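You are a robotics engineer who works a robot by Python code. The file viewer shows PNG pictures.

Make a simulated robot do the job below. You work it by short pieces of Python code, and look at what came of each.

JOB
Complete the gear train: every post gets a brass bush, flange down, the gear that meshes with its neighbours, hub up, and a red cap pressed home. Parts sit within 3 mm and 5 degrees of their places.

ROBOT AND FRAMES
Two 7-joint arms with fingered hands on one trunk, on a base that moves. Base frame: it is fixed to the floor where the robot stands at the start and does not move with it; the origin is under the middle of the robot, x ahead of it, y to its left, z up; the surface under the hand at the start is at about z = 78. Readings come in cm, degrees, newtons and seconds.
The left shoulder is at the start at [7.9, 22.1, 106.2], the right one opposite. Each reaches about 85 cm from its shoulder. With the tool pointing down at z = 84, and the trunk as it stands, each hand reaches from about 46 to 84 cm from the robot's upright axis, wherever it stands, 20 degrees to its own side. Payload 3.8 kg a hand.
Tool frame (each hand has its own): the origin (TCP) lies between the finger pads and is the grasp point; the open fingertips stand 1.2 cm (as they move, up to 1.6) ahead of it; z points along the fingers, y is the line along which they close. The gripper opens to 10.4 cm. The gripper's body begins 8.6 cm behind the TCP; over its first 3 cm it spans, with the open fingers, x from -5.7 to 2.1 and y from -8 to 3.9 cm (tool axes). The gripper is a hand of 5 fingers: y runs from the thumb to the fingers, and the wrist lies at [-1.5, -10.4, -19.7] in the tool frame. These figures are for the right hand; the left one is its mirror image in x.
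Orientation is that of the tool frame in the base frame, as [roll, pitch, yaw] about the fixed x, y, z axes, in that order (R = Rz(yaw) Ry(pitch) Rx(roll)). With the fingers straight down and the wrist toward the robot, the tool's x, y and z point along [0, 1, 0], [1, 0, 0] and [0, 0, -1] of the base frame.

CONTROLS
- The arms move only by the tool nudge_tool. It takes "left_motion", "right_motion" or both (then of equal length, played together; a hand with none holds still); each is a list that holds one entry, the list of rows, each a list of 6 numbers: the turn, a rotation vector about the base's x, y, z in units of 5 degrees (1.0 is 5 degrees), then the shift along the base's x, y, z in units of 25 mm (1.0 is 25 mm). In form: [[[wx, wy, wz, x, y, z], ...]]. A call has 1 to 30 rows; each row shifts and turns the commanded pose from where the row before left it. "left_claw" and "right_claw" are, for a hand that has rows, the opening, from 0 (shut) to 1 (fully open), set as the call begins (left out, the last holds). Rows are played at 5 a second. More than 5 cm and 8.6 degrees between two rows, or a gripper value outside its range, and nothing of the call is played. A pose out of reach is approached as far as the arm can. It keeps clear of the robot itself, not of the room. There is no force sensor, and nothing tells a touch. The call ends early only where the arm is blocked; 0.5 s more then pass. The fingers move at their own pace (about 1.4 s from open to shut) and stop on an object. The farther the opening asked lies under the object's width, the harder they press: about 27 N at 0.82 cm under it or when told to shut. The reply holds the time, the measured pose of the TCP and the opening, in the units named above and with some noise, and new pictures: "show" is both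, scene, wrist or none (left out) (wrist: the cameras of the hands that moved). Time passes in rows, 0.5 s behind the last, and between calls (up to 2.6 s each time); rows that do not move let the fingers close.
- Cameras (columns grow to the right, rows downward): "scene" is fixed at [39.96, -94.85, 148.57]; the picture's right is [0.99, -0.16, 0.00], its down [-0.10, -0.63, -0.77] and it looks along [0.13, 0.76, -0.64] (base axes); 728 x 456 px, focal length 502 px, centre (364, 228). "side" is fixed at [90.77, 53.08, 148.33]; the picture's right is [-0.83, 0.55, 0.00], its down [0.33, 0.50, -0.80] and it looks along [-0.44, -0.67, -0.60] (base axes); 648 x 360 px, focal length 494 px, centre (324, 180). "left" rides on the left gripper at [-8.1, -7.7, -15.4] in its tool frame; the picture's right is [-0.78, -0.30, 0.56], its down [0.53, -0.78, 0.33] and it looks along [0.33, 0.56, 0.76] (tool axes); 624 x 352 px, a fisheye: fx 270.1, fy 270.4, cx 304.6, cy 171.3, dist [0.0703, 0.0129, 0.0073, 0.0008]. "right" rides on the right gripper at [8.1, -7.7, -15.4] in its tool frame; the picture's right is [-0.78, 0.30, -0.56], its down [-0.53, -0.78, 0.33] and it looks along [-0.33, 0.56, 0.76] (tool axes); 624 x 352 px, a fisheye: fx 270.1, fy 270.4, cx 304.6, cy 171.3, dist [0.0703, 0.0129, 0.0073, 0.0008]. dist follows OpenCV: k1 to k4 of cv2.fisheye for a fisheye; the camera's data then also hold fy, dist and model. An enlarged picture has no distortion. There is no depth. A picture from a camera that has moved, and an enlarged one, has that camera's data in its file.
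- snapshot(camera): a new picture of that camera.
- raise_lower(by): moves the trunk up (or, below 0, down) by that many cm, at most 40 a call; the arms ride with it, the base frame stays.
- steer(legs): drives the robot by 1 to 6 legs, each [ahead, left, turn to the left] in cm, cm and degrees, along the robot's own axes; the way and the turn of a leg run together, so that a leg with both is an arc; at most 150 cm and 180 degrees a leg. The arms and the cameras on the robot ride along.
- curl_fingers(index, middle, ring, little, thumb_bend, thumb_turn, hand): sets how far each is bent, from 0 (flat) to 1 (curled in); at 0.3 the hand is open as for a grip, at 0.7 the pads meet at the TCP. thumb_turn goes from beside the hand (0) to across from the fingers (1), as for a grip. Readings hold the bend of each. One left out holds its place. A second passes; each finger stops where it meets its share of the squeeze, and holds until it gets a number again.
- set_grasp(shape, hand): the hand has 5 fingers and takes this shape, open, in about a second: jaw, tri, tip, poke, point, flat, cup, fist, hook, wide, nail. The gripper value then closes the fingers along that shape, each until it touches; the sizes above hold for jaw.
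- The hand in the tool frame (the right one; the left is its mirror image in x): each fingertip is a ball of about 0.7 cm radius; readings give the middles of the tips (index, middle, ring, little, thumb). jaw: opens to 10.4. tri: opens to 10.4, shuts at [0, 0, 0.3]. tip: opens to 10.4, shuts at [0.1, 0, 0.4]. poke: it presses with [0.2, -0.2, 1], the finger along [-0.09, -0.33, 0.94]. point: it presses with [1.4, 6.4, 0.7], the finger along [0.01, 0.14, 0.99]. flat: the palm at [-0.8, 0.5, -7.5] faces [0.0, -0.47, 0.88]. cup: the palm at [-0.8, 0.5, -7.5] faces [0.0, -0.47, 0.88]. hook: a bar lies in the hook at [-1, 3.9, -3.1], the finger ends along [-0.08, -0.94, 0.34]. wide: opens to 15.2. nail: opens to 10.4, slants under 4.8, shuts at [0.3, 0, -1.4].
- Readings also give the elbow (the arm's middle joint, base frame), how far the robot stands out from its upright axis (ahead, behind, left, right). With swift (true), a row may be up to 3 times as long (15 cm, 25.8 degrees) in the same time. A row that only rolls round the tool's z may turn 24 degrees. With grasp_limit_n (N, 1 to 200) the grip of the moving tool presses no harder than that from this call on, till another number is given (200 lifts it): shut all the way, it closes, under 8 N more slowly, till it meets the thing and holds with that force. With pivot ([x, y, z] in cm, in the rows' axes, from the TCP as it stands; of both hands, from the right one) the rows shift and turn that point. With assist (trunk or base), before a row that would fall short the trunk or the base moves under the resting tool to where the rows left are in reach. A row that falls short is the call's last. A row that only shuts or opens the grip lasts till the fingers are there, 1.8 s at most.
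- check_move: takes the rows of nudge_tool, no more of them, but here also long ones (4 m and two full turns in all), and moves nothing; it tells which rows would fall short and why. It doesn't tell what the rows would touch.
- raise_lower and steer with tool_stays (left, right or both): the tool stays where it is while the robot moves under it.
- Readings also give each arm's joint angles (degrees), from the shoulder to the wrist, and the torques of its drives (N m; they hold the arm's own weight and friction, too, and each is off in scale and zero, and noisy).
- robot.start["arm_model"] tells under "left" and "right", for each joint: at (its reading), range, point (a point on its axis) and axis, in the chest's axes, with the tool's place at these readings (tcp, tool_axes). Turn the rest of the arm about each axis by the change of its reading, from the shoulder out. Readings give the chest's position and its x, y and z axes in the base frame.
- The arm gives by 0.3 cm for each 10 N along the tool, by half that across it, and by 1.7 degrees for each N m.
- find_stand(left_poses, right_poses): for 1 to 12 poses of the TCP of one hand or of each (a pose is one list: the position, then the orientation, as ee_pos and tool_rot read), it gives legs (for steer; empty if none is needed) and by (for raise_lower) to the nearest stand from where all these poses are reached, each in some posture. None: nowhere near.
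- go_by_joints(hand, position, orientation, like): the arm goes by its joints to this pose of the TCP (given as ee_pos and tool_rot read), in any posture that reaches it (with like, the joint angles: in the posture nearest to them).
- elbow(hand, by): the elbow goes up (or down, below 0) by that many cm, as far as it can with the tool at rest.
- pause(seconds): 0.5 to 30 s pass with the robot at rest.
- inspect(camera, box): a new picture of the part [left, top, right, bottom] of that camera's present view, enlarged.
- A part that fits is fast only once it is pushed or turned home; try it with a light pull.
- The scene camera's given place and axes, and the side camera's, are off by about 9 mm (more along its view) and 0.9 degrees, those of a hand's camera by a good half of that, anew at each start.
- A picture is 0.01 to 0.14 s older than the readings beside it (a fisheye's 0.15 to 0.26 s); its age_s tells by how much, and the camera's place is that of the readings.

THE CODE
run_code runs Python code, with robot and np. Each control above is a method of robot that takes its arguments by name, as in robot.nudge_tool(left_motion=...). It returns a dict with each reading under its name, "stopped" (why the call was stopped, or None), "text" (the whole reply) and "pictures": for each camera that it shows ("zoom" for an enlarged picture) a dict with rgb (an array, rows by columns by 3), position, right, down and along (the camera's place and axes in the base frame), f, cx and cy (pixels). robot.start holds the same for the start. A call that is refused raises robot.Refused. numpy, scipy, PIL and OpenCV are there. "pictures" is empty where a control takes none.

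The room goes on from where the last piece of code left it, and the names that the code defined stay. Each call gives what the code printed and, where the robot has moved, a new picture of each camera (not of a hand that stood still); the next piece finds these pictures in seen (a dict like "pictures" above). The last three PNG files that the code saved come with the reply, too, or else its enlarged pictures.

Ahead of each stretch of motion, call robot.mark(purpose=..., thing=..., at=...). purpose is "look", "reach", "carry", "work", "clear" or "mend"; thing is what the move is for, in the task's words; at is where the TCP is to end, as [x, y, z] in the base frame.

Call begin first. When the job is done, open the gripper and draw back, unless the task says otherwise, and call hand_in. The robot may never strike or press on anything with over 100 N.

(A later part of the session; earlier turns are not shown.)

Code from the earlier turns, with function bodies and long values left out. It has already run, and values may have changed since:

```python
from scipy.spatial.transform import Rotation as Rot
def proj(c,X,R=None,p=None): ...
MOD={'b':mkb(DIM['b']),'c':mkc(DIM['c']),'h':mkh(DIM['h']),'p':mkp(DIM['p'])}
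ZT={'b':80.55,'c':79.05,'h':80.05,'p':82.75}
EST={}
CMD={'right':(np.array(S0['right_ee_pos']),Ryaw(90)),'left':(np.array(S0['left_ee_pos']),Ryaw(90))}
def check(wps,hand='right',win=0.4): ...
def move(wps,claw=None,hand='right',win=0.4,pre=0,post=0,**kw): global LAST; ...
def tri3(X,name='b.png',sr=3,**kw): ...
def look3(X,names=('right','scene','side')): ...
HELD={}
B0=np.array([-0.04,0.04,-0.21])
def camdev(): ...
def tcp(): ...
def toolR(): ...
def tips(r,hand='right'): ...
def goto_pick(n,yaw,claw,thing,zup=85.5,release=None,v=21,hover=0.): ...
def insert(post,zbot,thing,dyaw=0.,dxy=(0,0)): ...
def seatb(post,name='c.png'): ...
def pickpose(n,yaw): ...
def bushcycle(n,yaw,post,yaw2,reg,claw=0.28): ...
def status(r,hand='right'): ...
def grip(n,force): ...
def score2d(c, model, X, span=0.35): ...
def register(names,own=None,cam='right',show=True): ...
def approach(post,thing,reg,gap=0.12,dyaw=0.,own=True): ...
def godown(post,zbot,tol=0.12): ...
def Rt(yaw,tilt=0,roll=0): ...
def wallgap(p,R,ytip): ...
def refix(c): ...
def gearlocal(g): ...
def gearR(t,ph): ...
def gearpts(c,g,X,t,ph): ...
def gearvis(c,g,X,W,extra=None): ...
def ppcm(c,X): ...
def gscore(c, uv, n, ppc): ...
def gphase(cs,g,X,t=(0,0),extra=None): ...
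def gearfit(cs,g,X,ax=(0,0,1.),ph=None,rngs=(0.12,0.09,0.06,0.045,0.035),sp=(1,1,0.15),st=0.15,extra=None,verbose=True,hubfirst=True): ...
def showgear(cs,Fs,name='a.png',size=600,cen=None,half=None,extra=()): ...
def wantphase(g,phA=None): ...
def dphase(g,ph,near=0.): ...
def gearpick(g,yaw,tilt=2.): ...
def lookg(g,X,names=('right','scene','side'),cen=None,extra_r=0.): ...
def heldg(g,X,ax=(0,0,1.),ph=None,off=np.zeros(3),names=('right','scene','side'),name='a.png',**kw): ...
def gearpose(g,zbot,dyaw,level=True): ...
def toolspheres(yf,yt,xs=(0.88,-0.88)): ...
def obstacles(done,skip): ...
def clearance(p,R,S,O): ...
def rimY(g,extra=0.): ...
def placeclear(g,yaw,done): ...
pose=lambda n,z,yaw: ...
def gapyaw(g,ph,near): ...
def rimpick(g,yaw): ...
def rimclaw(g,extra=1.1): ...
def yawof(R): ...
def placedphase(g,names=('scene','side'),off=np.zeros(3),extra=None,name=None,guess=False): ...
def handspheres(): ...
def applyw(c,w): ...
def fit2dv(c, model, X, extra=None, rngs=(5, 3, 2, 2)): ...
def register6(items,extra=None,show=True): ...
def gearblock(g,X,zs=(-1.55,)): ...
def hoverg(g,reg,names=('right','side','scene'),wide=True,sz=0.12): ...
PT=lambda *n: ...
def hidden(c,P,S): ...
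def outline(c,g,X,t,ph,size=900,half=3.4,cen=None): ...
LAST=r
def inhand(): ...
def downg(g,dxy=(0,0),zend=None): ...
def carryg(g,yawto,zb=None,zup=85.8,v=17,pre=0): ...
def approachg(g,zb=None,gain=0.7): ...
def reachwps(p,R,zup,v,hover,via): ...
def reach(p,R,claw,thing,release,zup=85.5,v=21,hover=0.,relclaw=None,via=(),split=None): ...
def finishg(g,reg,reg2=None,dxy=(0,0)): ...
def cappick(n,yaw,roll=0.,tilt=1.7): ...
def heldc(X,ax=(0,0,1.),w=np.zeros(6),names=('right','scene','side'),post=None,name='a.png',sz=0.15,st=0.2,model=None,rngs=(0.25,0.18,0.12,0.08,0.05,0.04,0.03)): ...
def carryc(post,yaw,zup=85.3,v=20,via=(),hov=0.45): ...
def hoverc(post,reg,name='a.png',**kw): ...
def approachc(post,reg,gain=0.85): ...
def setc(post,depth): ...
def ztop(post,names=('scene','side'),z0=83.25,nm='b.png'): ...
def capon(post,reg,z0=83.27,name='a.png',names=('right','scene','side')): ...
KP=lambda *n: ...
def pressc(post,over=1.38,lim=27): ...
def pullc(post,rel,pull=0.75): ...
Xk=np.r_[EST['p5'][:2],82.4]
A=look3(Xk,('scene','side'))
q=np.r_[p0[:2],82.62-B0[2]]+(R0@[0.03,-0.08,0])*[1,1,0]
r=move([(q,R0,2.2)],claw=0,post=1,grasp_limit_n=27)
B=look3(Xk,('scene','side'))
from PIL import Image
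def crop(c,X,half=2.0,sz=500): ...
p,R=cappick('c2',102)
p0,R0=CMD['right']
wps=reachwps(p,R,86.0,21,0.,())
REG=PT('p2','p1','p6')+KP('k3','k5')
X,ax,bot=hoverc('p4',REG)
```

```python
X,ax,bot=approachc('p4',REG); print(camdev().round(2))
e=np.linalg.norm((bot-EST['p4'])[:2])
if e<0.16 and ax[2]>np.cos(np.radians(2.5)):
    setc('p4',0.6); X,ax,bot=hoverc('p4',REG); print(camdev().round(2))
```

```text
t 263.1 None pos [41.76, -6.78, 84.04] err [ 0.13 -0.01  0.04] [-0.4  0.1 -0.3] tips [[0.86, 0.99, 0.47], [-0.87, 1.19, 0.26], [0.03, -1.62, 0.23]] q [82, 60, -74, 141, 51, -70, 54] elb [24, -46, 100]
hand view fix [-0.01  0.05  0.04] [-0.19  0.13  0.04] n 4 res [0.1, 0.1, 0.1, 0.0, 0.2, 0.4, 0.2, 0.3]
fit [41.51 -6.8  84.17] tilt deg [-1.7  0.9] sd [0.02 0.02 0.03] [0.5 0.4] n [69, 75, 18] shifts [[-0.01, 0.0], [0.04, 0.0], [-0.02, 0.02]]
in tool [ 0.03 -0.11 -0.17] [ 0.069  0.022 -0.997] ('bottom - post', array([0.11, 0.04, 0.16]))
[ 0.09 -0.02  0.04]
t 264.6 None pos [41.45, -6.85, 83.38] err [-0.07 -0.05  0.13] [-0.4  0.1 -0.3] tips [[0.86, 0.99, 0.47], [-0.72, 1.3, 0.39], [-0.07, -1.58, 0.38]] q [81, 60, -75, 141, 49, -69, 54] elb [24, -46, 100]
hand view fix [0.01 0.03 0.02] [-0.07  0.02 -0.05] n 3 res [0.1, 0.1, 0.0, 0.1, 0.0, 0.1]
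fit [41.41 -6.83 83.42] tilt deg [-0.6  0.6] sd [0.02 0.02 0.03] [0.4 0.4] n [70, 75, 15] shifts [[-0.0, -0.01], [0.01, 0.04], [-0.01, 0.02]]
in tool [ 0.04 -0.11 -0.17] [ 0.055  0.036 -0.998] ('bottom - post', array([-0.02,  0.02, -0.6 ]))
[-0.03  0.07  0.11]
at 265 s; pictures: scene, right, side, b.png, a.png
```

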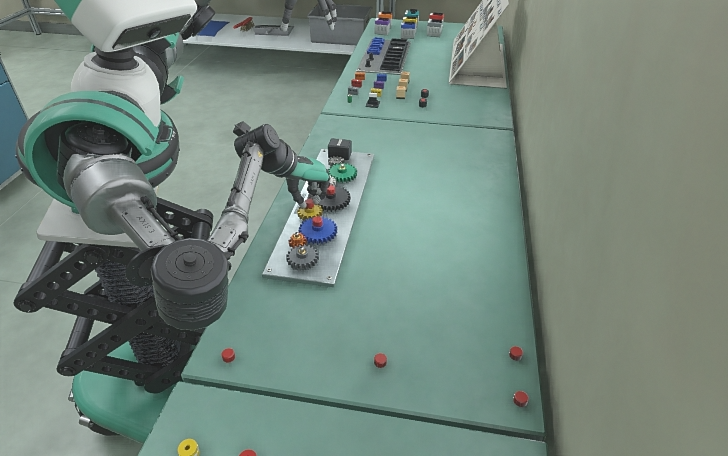

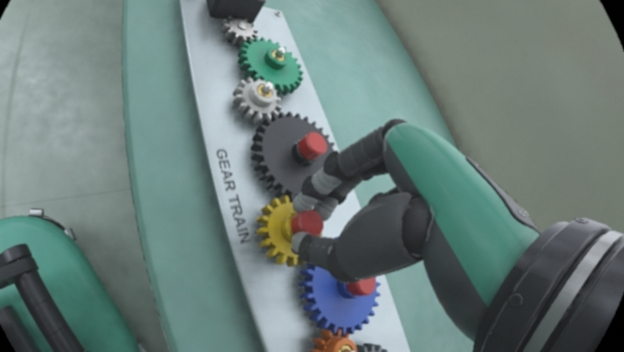

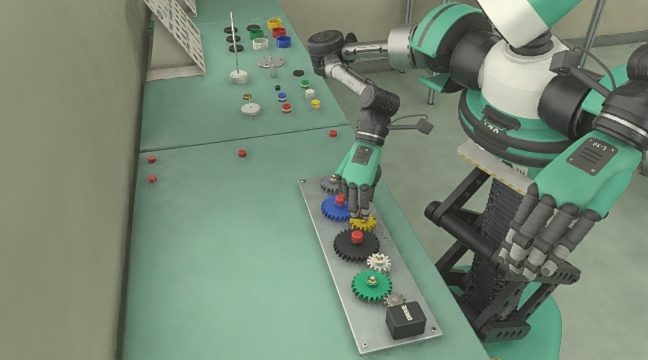

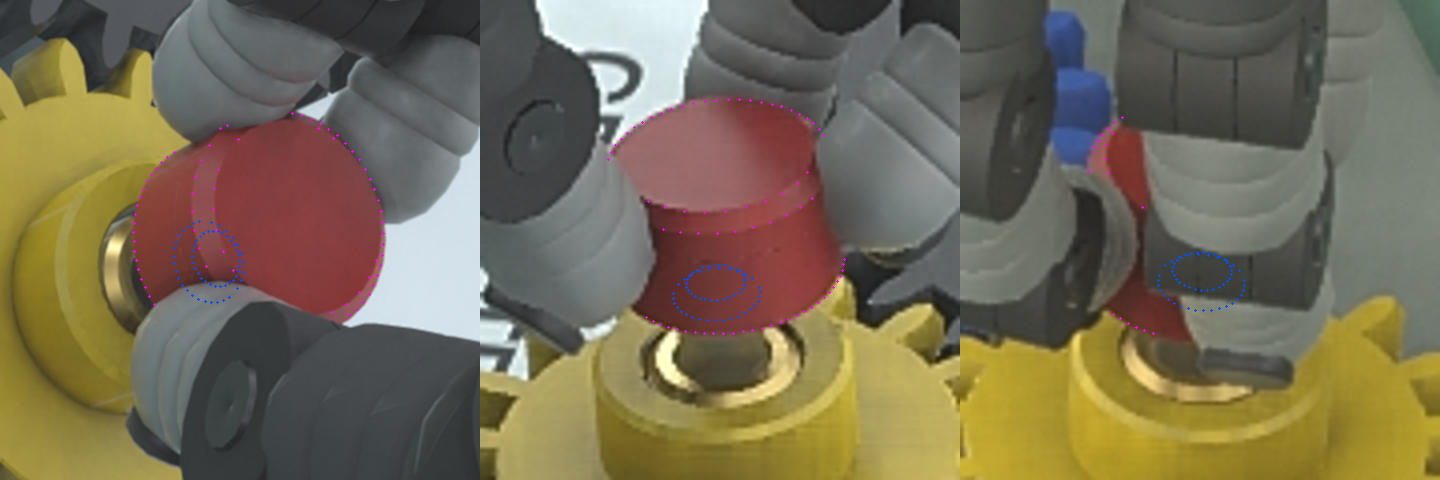

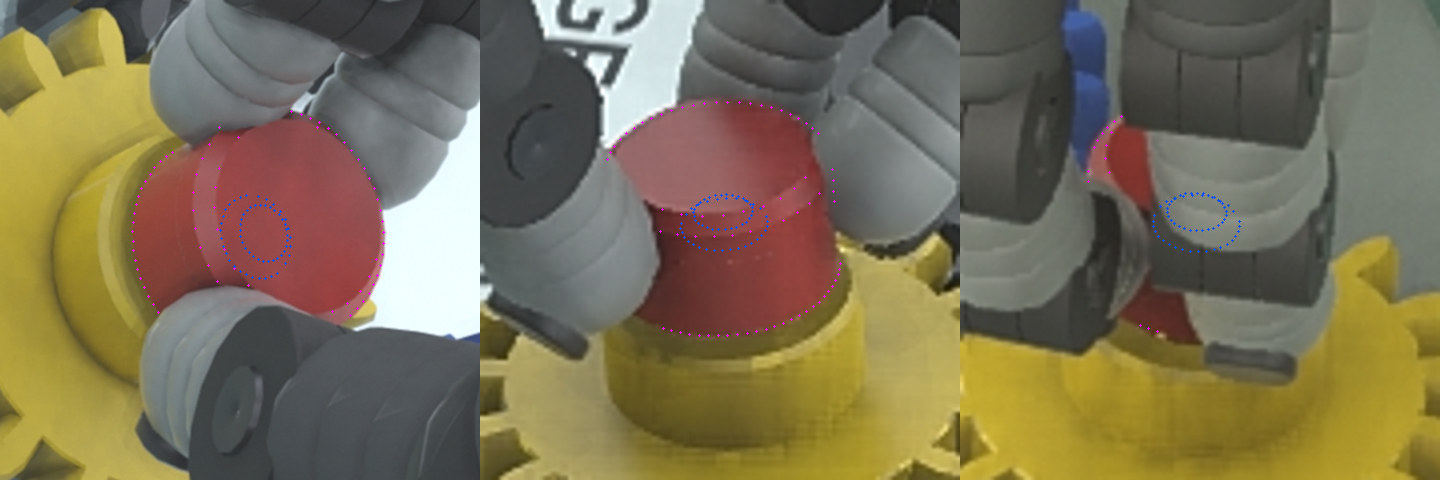

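```python
X=pressc('p4',over=1.3,lim=25)
if X[2]<83.265: X=pullc('p4',1.05,0.7)
```

```text
t 266.9 None pos [41.28, -6.17, 82.54] err [-0.24  0.63  0.78] [ 0.5 -0.3  0.5] tips [[0.49, 0.02, 0.04], [-0.71, 1.27, 0.33], [0.39, -0.98, 0.25]] q [79, 60, -75, 141, 47, -68, 55] elb [24, -46, 99]
[5.32, 9.59, 1.67, -3.55, -1.21, -2.88, -0.82]
hand view fix [-0.01  0.03 -0.02] [-0.02  0.12 -0.11] n 3 res [0.2, 0.2, 0.3, 0.1, 0.3, 0.3]
fit [41.45 -6.86 83.21] tilt deg [ 0.2 -0.3] sd [0.03 0.02 0.03] [0.6 0.5] n [19, 107, 11] shifts [[-0.01, 0.0], [0.02, -0.0], [-0.0, -0.01]]
in tool [ 0.05 -0.03 -1.45] [ 0.036  0.04  -0.999] ('bottom - post', array([ 0.01,  0.01, -0.8 ]))
camdev [-0.46  0.4   0.93]
t 268.2 None pos [41.3, -6.4, 82.66] err [-0.22  0.4  -0.15] [0.3 0.1 0.3] tips [[1.23, 0.11, 0.28], [-0.48, 1.36, 0.45], [0.51, -0.77, 0.2]] q [80, 60, -75, 141, 48, -68, 54] elb [24, -46, 100]
t 270.0 None pos [41.35, -6.54, 83.69] err [-0.17  0.26  0.18] [0.3 0.1 0.2] tips [[0.9, 0.09, 0.41], [-0.81, 1.41, 0.7], [0.48, -0.95, 0.38]] q [82, 60, -76, 141, 50, -68, 55] elb [24, -46, 100]
[9.79, 5.91, 5.43, 0.13, -1.03, -1.07, -0.45]
hand view fix [-0.    0.04  0.01] [-0.16  0.07 -0.  ] n 4 res [0.1, 0.3, 0.1, 0.1, 0.3, 0.3, 0.2, 0.2]
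fit [41.48 -7.38 83.63] tilt deg [ 0.3 -1.8] sd [0.03 0.02 0.03] [0.9 1. ] n [10, 73, 9] shifts [[-0.0, 0.02], [0.04, -0.06], [0.01, 0.02]]
in tool [-0.48 -0.32 -0.15] [ 0.012  0.028 -1.   ] ('bottom - post', array([ 0.03, -0.48, -0.38]))
camdev [-0.1   0.22  0.16]
at 270 s; pictures: scene, right, side, a.png, b.png
```

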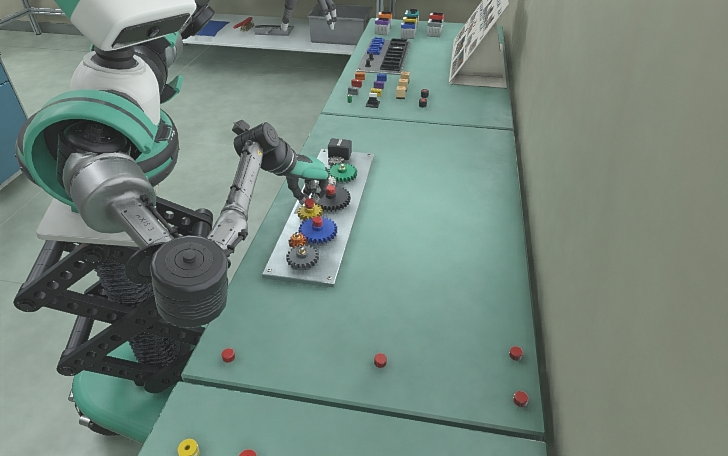

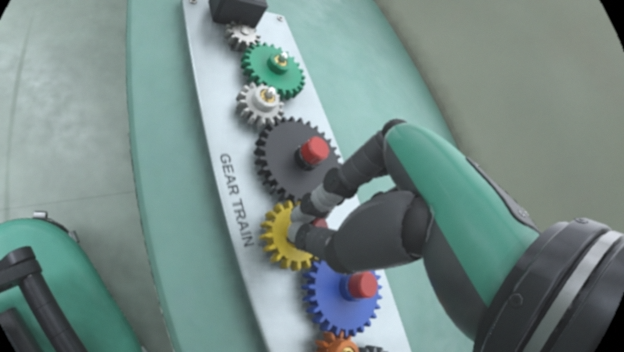

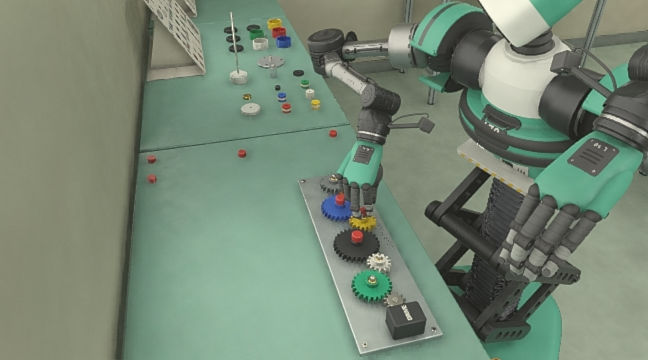

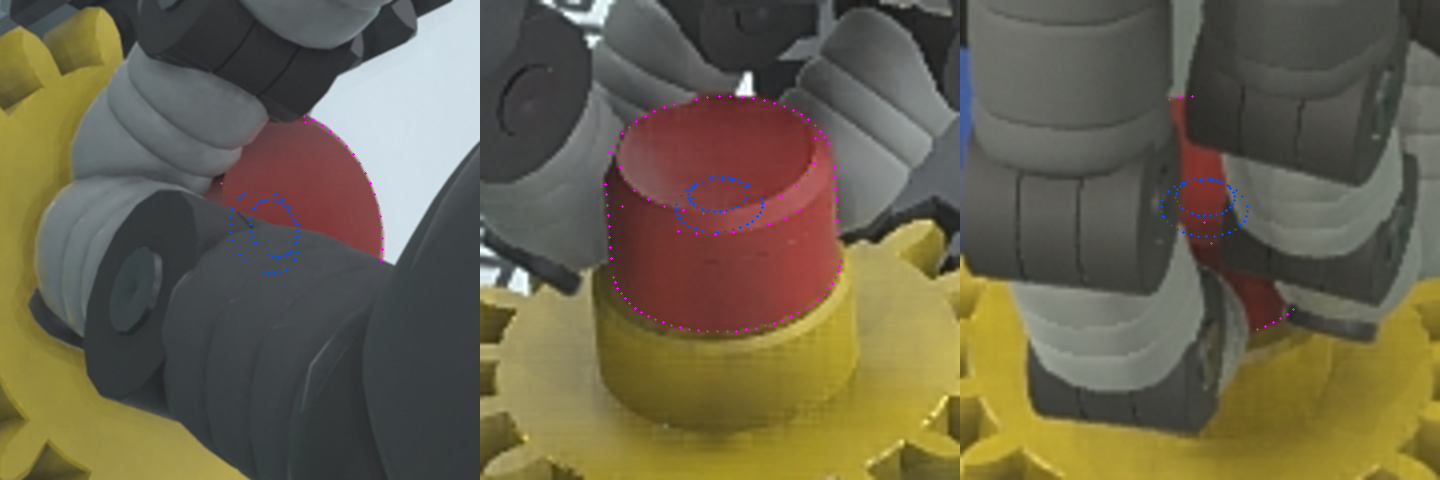

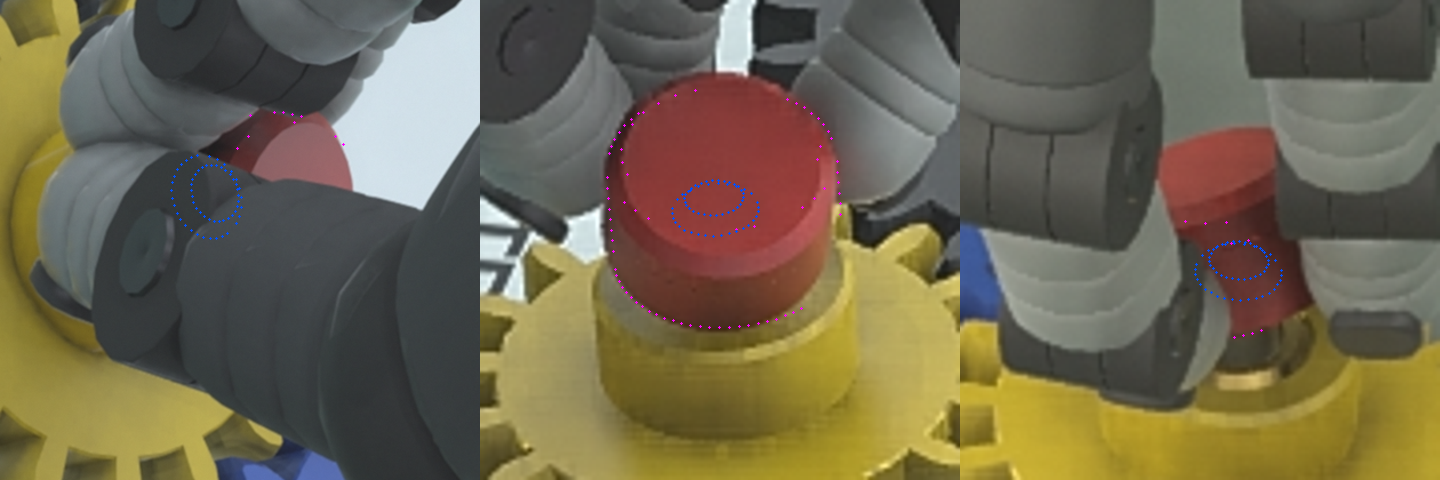

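```python
w=register6(REG,show=False)
for t in (20,28):
    ax0=np.array([0.0,-np.sin(np.radians(t)),np.cos(np.radians(t))])
    X,ax,bot=heldc(np.r_[41.47,-7.35,83.85],ax0,w,post='p4',name='a.png',sz=0.3,st=0.5)
print(tips(LAST).round(2)); print(LAST['right_bend'], camdev())
tri3(np.r_[EST['p4'][:2],83.0])
```

```text
hand view fix [-0.    0.04  0.01] [-0.16  0.07 -0.01] n 4 res [0.1, 0.3, 0.1, 0.2, 0.3, 0.3, 0.1, 0.2]
fit [41.51 -7.41 83.53] tilt deg [  5.  -28.3] sd [0.03 0.02 0.03] [0.6 0.6] n [20, 108, 31] shifts [[-0.0, 0.0], [0.02, 0.0], [0.01, -0.0]]
in tool [-0.52 -0.31 -0.05] [-0.384 -0.118 -0.916] ('bottom - post', array([-0.03, -0.  , -0.35]))
fit [41.51 -7.42 83.53] tilt deg [  4.9 -28.2] sd [0.03 0.02 0.03] [0.6 0.6] n [20, 108, 32] shifts [[-0.0, 0.0], [0.02, 0.0], [0.01, -0.0]]
in tool [-0.52 -0.31 -0.05] [-0.383 -0.117 -0.916] ('bottom - post', array([-0.03, -0.01, -0.35]))
[[ 41.16  -5.96  83.14]
 [ 43.16  -6.76  82.83]
 [ 42.27  -9.56  89.66]
 [ 42.69 -10.67  90.16]
 [ 40.46  -6.84  83.11]]
[0.7, 0.63, 1.0, 1.0, 0.69, 0.99] [-0.10421241  0.2190455   0.15545406]
at 270 s; pictures: a.png, b.png
```

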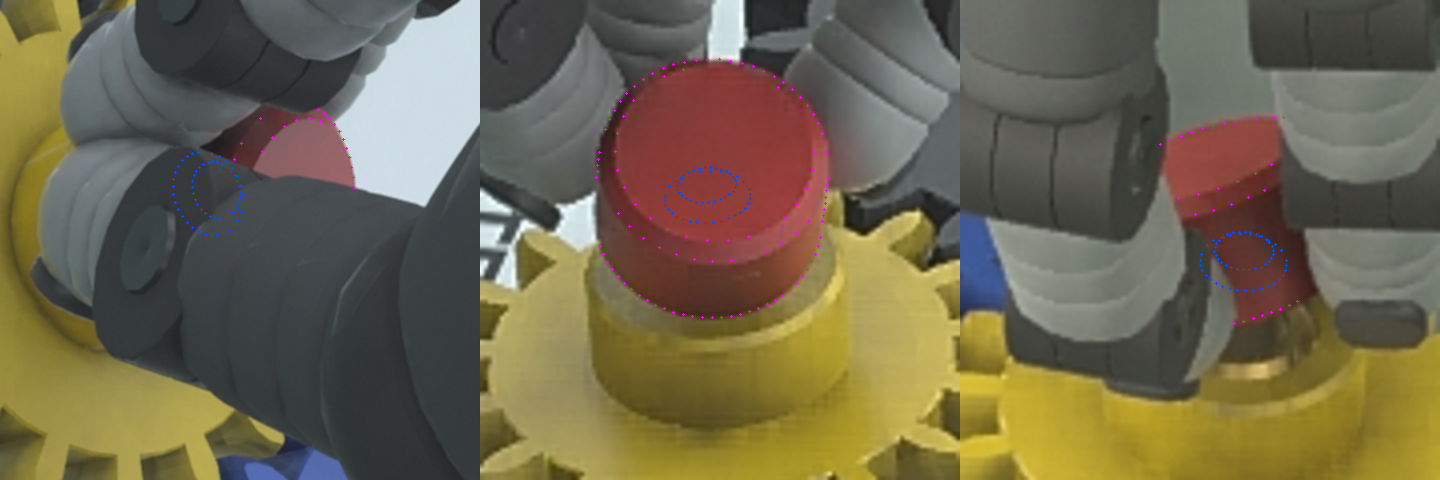

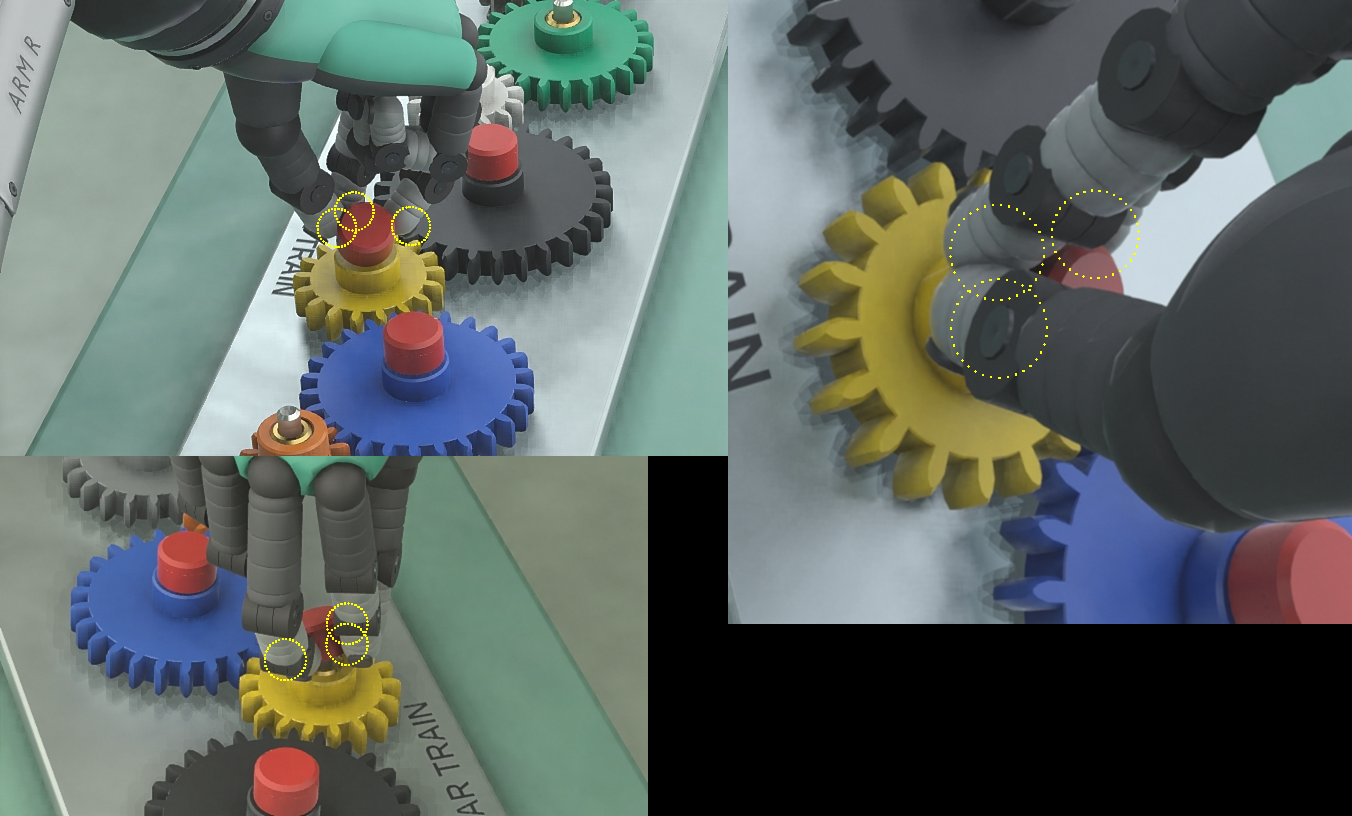

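```python
p0,R0=CMD['right']
robot.mark(purpose='mend',thing='red cap',at=(p0+B0+[0,0.35,0]).tolist())
r=move([(p0+[-0.05,0.35,0],R0,1.0)],claw=0.33,post=2)
print(camdev().round(2))
tri3(np.r_[EST['p4'][:2],83.0])
```

```text
t 272.4 None pos [41.4, -6.5, 83.57] err [-0.07 -0.05  0.06] [ 0.   0.2 -0.1] tips [[0.9, 2.42, 0.38], [-0.96, 2.53, 0.42], [-0.02, -2.56, 0.32]] q [82, 60, -76, 141, 49, -69, 55] elb [24, -46, 100]
[-0.09 -0.15  0.07]
at 272 s; pictures: scene, right, side, b.png
```

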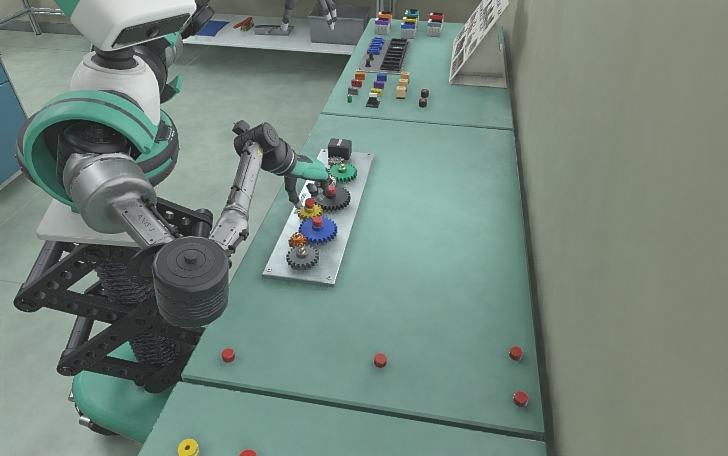

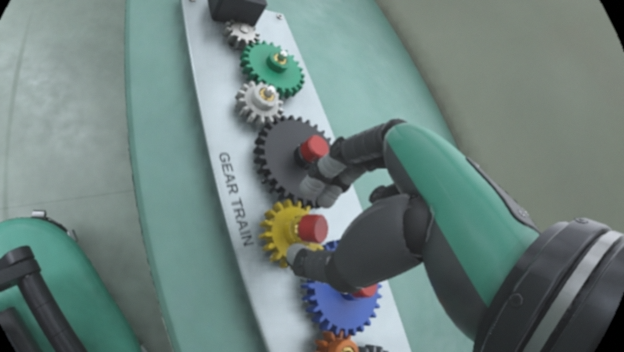

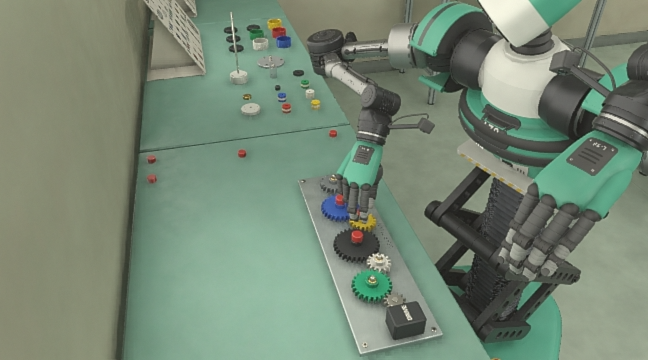

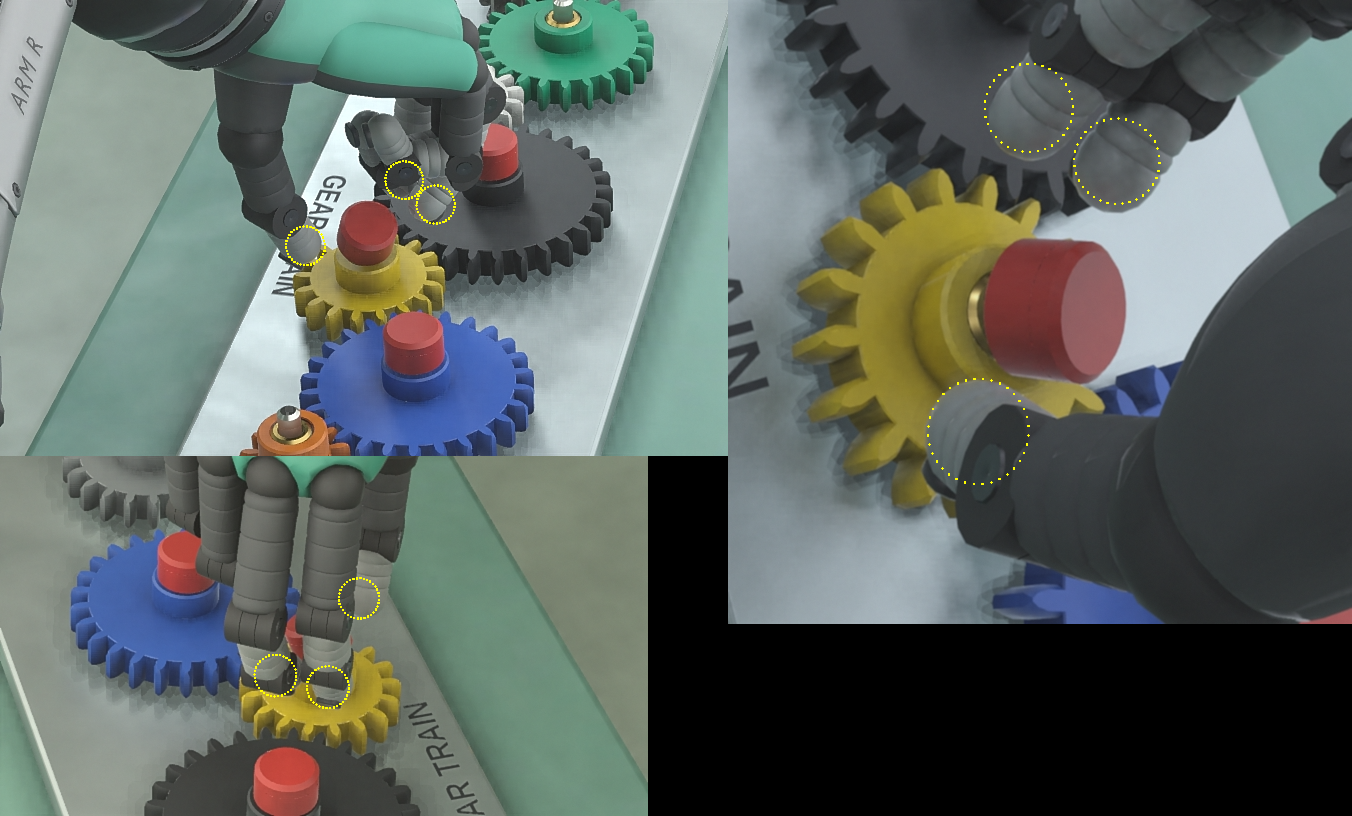

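```python
w=register6(REG,show=False)
ax0=np.array([0.08,-0.47,0.88])
X,ax,bot=heldc(np.r_[41.55,-7.42,83.55],ax0,w,post='p4',name='a.png',sz=0.3,st=0.5)
X,ax,bot=heldc(X,ax,w,post='p4',name='a.png',sz=0.3,st=1.0)
print(X,ax,bot, np.degrees(np.arccos(ax[2])))
```

```text
hand view fix [-0.03  0.04  0.01] [-0.08  0.09 -0.02] n 4 res [0.2, 0.1, 0.1, 0.1, 0.0, 0.0, 0.0, 0.0]
fit [41.61 -7.37 83.58] tilt deg [  8.7 -25.6] sd [0.02 0.02 0.03] [0.5 0.5] n [88, 109, 32] shifts [[-0.01, -0.0], [0.03, 0.02], [-0.01, -0.01]]
in tool [-0.86 -0.34 -0.12] [-0.381 -0.046 -0.923] ('bottom - post', array([-0.01, -0.  , -0.31]))
fit [41.62 -7.36 83.56] tilt deg [  9.2 -25.6] sd [0.02 0.02 0.03] [0.4 0.5] n [90, 108, 31] shifts [[-0.0, 0.0], [0.03, 0.01], [-0.01, 0.01]]
in tool [-0.86 -0.33 -0.1 ] [-0.384 -0.04  -0.922] ('bottom - post', array([-0.  ,  0.  , -0.33]))
[41.61693627 -7.36191486 83.55877061] [ 0.14440078 -0.40407123  0.90325791] [41.43672409 -6.85763397 82.43150474] 25.410334500251523
at 272 s; pictures: a.png
```

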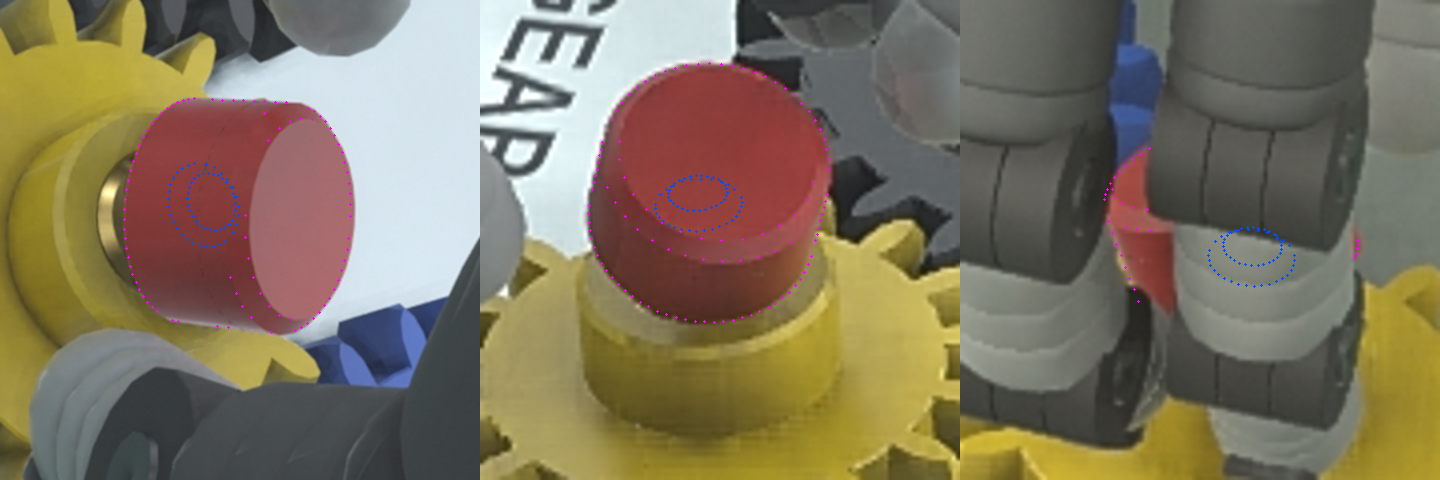

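```python
p0,R0=CMD['right']; Xc,axc=HELD['X'].copy(),HELD['ax'].copy()
a_t=np.array([0.0,0.03,-1.]); a_t/=np.linalg.norm(a_t)
def align(a,b):
    v=np.cross(a,b); s=np.linalg.norm(v); return Rot.from_rotvec(v/s*np.arctan2(s,a@b)).as_matrix()
Rg=align(R0@a_t,axc)@R0
dev=np.array([-0.09,-0.12,0.07])
pg=Xc-Rg@np.array([0.0,-0.05,-0.12])-B0-dev*[1,1,0]
print(p0.round(2),pg.round(2),Rg.round(3))
print(check([(pg,Rg,2.5,25)]))
for nm,q,r_ in [('mid',[-0.9,2.4,0.4],0.7),('midshut',[-0.9,1.25,0.35],0.7),('idx',[0.9,2.4,0.4],0.7),('th',[0,-2.5,0.3],0.7),('ringk',[-2.7,3.3,-2.5],0.8),('ringk2',[-2.7,1.0,-3.0],0.8),('litk',[-4.5,2.8,-3.5],0.9),('lit2',[-4.3,0.5,-4],0.9),('palm',[-5.8,-3,-9],0.5)]:
    Q=pg+B0+Rg@q; print(nm,Q.round(1),'bottom',round(Q[2]-r_,2),[round(np.linalg.norm((Q-EST[k])[:2]),1) for k in('p3','p4','p5')])
```

```text
[41.51 -6.49 83.72] [41.78 -7.21 83.67] [[-0.468  0.876 -0.118]
 [ 0.776  0.472  0.418]
 [ 0.422  0.104 -0.901]]
(7, 'every row is in reach')
mid [44.2 -6.6 83. ] bottom 82.27 [np.float64(5.0), np.float64(2.8), np.float64(6.9)]
midshut [43.2 -7.1 82.9] bottom 82.19 [np.float64(6.0), np.float64(1.8), np.float64(6.1)]
idx [43.4 -5.2 83.7] bottom 83.03 [np.float64(4.4), np.float64(2.6), np.float64(8.1)]
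th [39.5 -8.2 82.9] bottom 82.23 [np.float64(9.3), np.float64(2.4), np.float64(5.9)]
ringk [46.2 -8.8 84.9] bottom 84.11 [np.float64(6.7), np.float64(5.1), np.float64(5.7)]
ringk2 [ 44.2 -10.   85.1] bottom 84.32 [np.float64(8.3), np.float64(4.2), np.float64(3.6)]
litk [ 46.7 -10.8  85. ] bottom 84.1 [np.float64(8.7), np.float64(6.6), np.float64(4.7)]
lit2 [ 44.7 -11.9  85.3] bottom 84.4 [np.float64(10.0), np.float64(6.0), np.float64(2.4)]
palm [ 42.9 -16.9  88.8] bottom 88.3 [np.float64(15.2), np.float64(10.1), np.float64(3.6)]
at 272 s; pictures: scene, side
```

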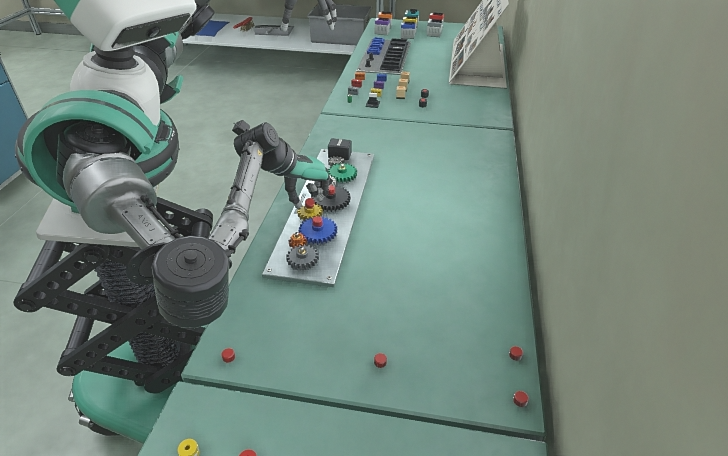

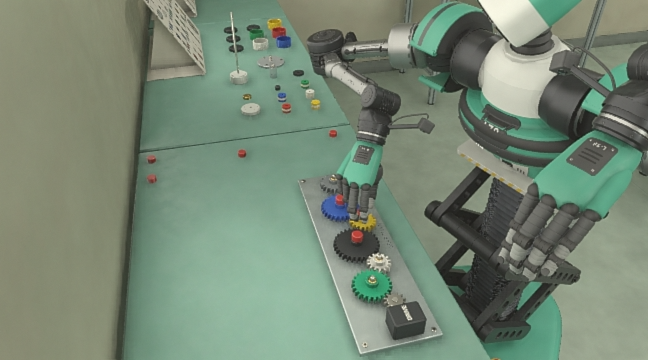

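```python
robot.mark(purpose='mend',thing='red cap',at=(pg+B0).tolist())
r=move([(pg,Rg,2.5,22)],post=1)
print(camdev().round(2))
w=register6(REG,show=False)
X,ax,bot=heldc(Xc,axc,w,post='p4',name='a.png',sz=0.3,st=1.0)
print(tips(LAST).round(2))
tri3(np.r_[EST['p4'][:2],83.0])
```

```text
t 274.4 None pos [41.8, -7.29, 83.54] err [ 0.06 -0.12  0.08] [-0.2  0.3  0.1] tips [[0.9, 2.42, 0.38], [-0.96, 2.53, 0.42], [-0.02, -2.56, 0.32]] q [74, 73, -72, 137, 68, -40, 45] elb [18, -49, 102]
[ 0.16 -0.1   0.03]
hand view fix [-0.03  0.09  0.07] [-0.13  0.16  0.03] n 3 res [0.3, 0.6, 0.1, 0.3, 0.2, 0.5]
fit [41.64 -7.35 83.54] tilt deg [ 10.6 -26.9] sd [0.02 0.02 0.03] [0.3 0.4] n [99, 75, 50] shifts [[-0.0, -0.0], [0.0, 0.01], [0.01, 0.0]]
in tool [-0.06 -0.16 -0.14] [-0.026  0.04  -0.999] ('bottom - post', array([-0.01,  0.04, -0.33]))
[[ 43.39  -5.17  83.75]
 [ 44.35  -6.54  82.94]
 [ 42.94 -11.75  87.32]
 [ 43.39 -13.01  87.45]
 [ 39.47  -8.26  82.89]]
at 274 s; pictures: scene, right, side, a.png, b.png
```

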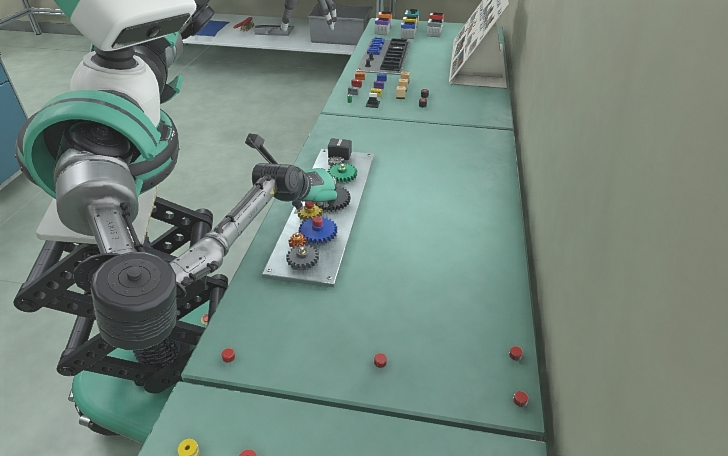

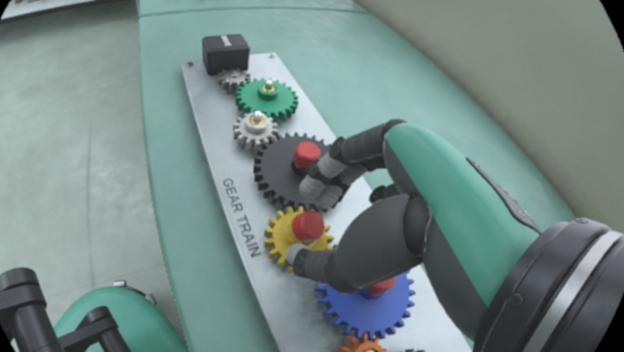

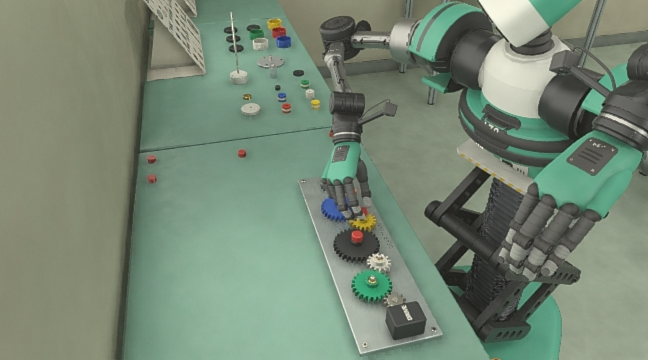

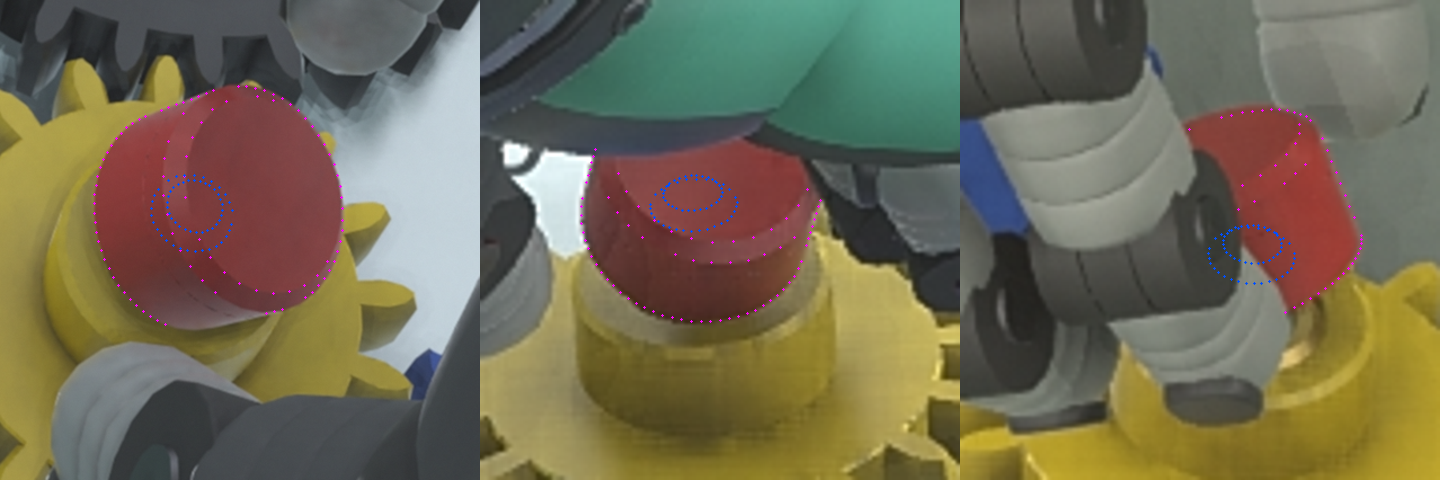

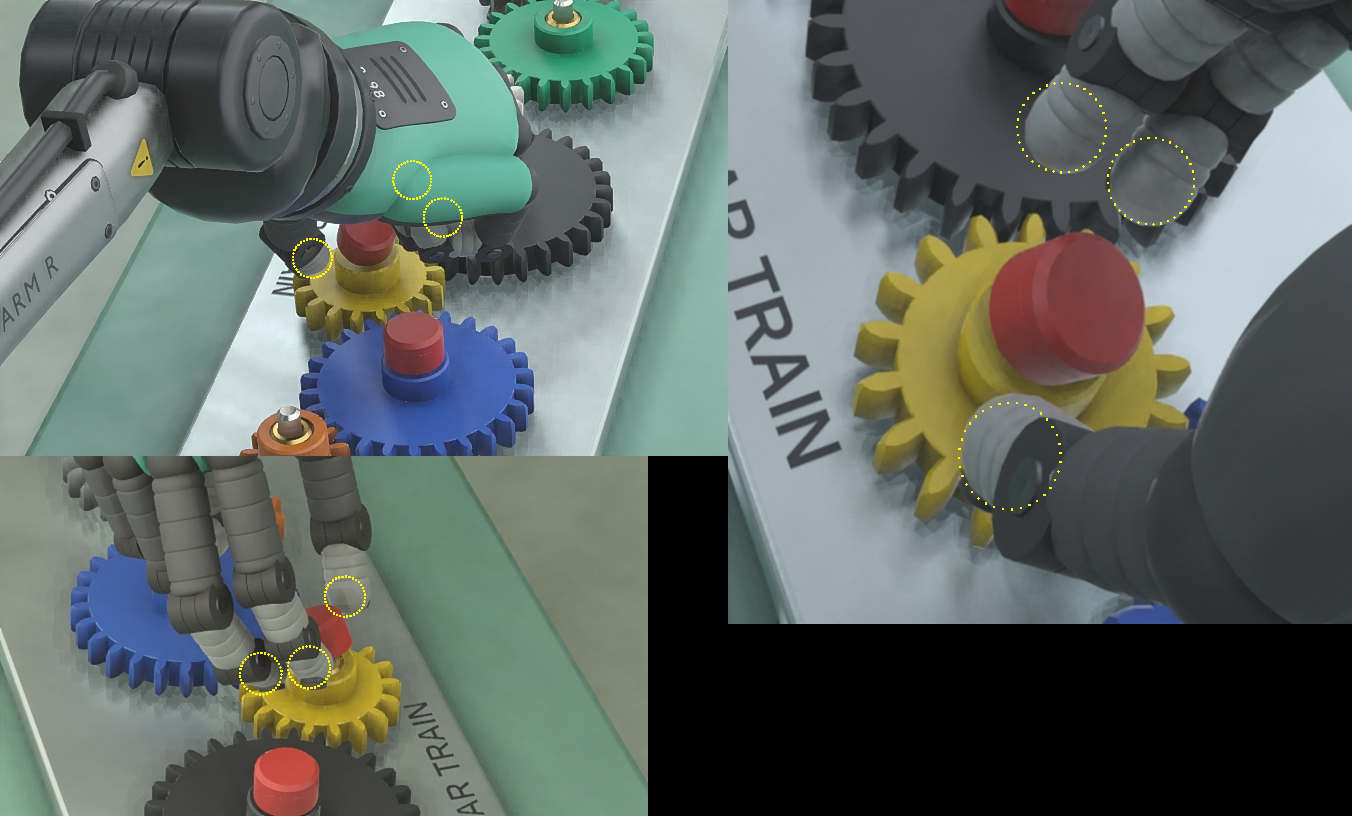

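```python
r=move([],claw=0,pre=4,grasp_limit_n=8)
w=register6(REG,show=False)
X,ax,bot=heldc(HELD['X'],HELD['ax'],w,post='p4',name='a.png',sz=0.3,st=1.0); print(camdev().round(2))
```

```text
t 276.3 None pos [41.81, -7.28, 83.53] err [ 0.07 -0.11  0.07] [-0.2  0.3  0.1] tips [[0.83, 1.03, 0.39], [-0.75, 1.26, 0.51], [0.14, -1.73, 0.27]] q [74, 73, -72, 137, 68, -40, 45] elb [18, -49, 102]
hand view fix [-0.01  0.09  0.05] [-0.17  0.12 -0.  ] n 3 res [0.2, 0.2, 0.1, 0.1, 0.1, 0.2]
fit [41.61 -7.32 83.57] tilt deg [  9.9 -24.9] sd [0.02 0.02 0.03] [0.4 0.4] n [79, 48, 23] shifts [[-0.0, -0.01], [0.01, 0.03], [0.0, 0.01]]
in tool [-0.01 -0.18 -0.15] [ 0.004  0.046 -0.999] ('bottom - post', array([-0.03,  0.03, -0.33]))
[ 0.17 -0.08  0.02]
at 276 s; pictures: scene, right, side, a.png
```

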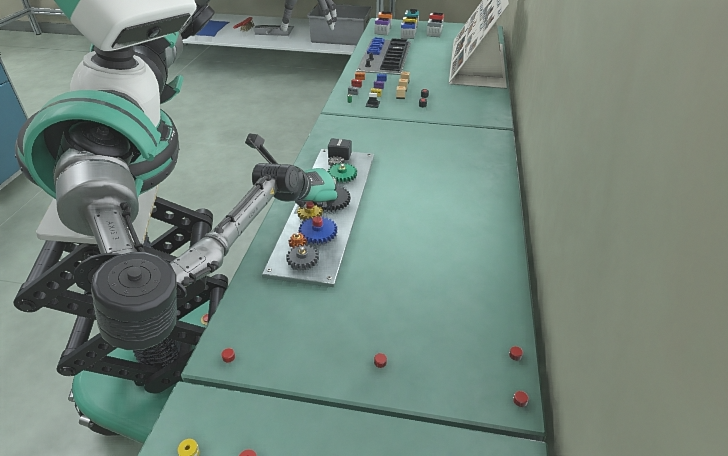

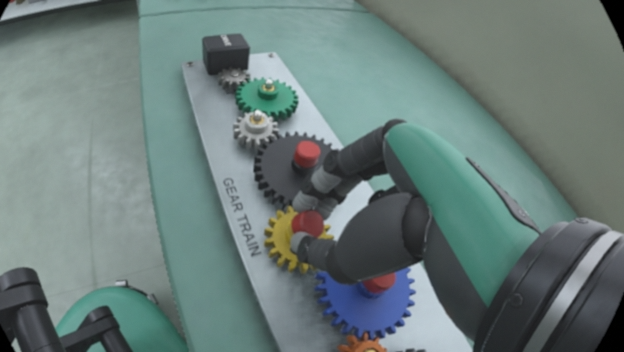

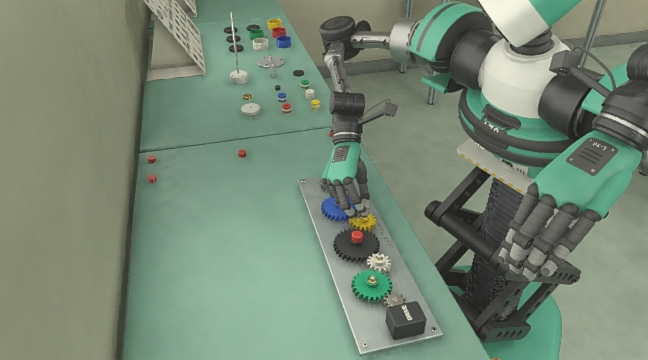

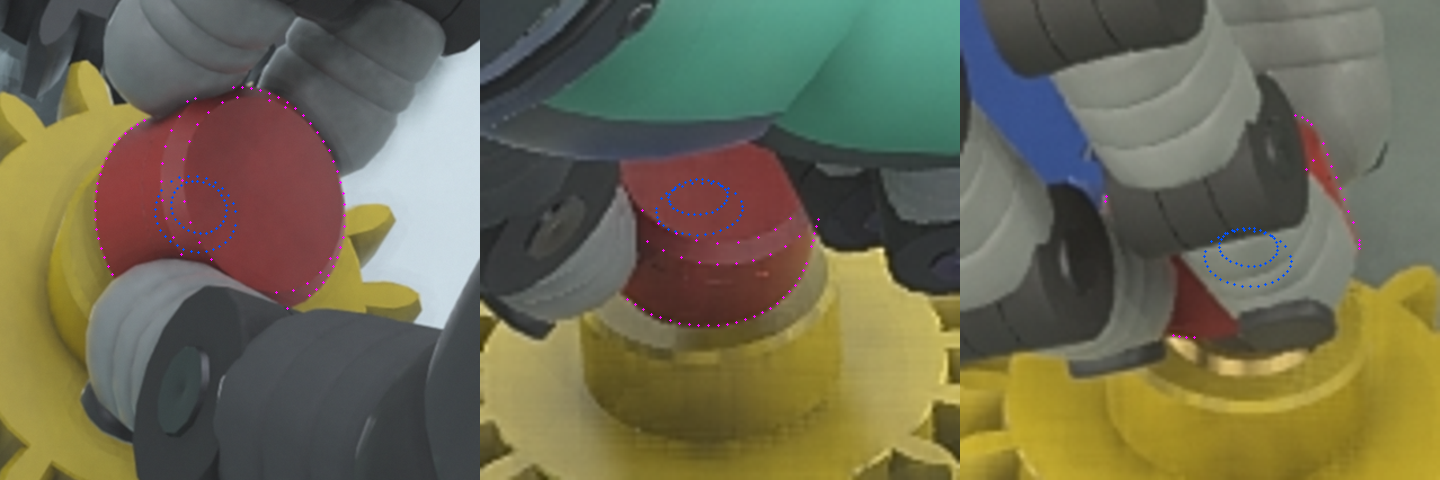

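```python
p0,R0=CMD['right']; a=HELD['a']; R=Rt(120,0); R=align(R@a,np.array([0,0,1.]))@R
pz=lambda h:np.r_[EST['p4'][:2],ZT['p']+h]-R@(HELD['p']-1.248*a)-B0+[0.08,0.03,0]
robot.mark(purpose='mend',thing='red cap',at=(pz(0.45)+B0).tolist())
r=move([(p0+[0,0,1.0],R0,2.5),(pz(1.4),R,3,25),(pz(0.45),R,3)],claw=0,post=1,grasp_limit_n=10)
X,ax,bot=hoverc('p4',REG); print(camdev().round(2))
```

```text
t 278.9 None pos [41.64, -6.63, 84.4] err [-0.03  0.1   0.08] [0.  0.2 0.2] tips [[0.83, 1.03, 0.39], [-0.75, 1.26, 0.51], [0.09, -1.6, 0.26]] q [83, 59, -75, 142, 49, -72, 54] elb [25, -45, 101]
hand view fix [0.03 0.03 0.02] [-0.07  0.06 -0.03] n 4 res [0.1, 0.1, 0.1, 0.2, 0.3, 0.5, 0.2, 0.2]
fit [41.53 -6.82 84.54] tilt deg [-0.7 -2.3] sd [0.02 0.02 0.02] [0.4 0.4] n [75, 84, 19] shifts [[0.0, -0.01], [0.01, 0.03], [0.0, 0.02]]
in tool [-0.01 -0.16 -0.23] [-0.025  0.015 -1.   ] ('bottom - post', array([0.1 , 0.09, 0.53]))
[-0.13 -0.03  0.16]
at 279 s; pictures: scene, right, side, a.png
```

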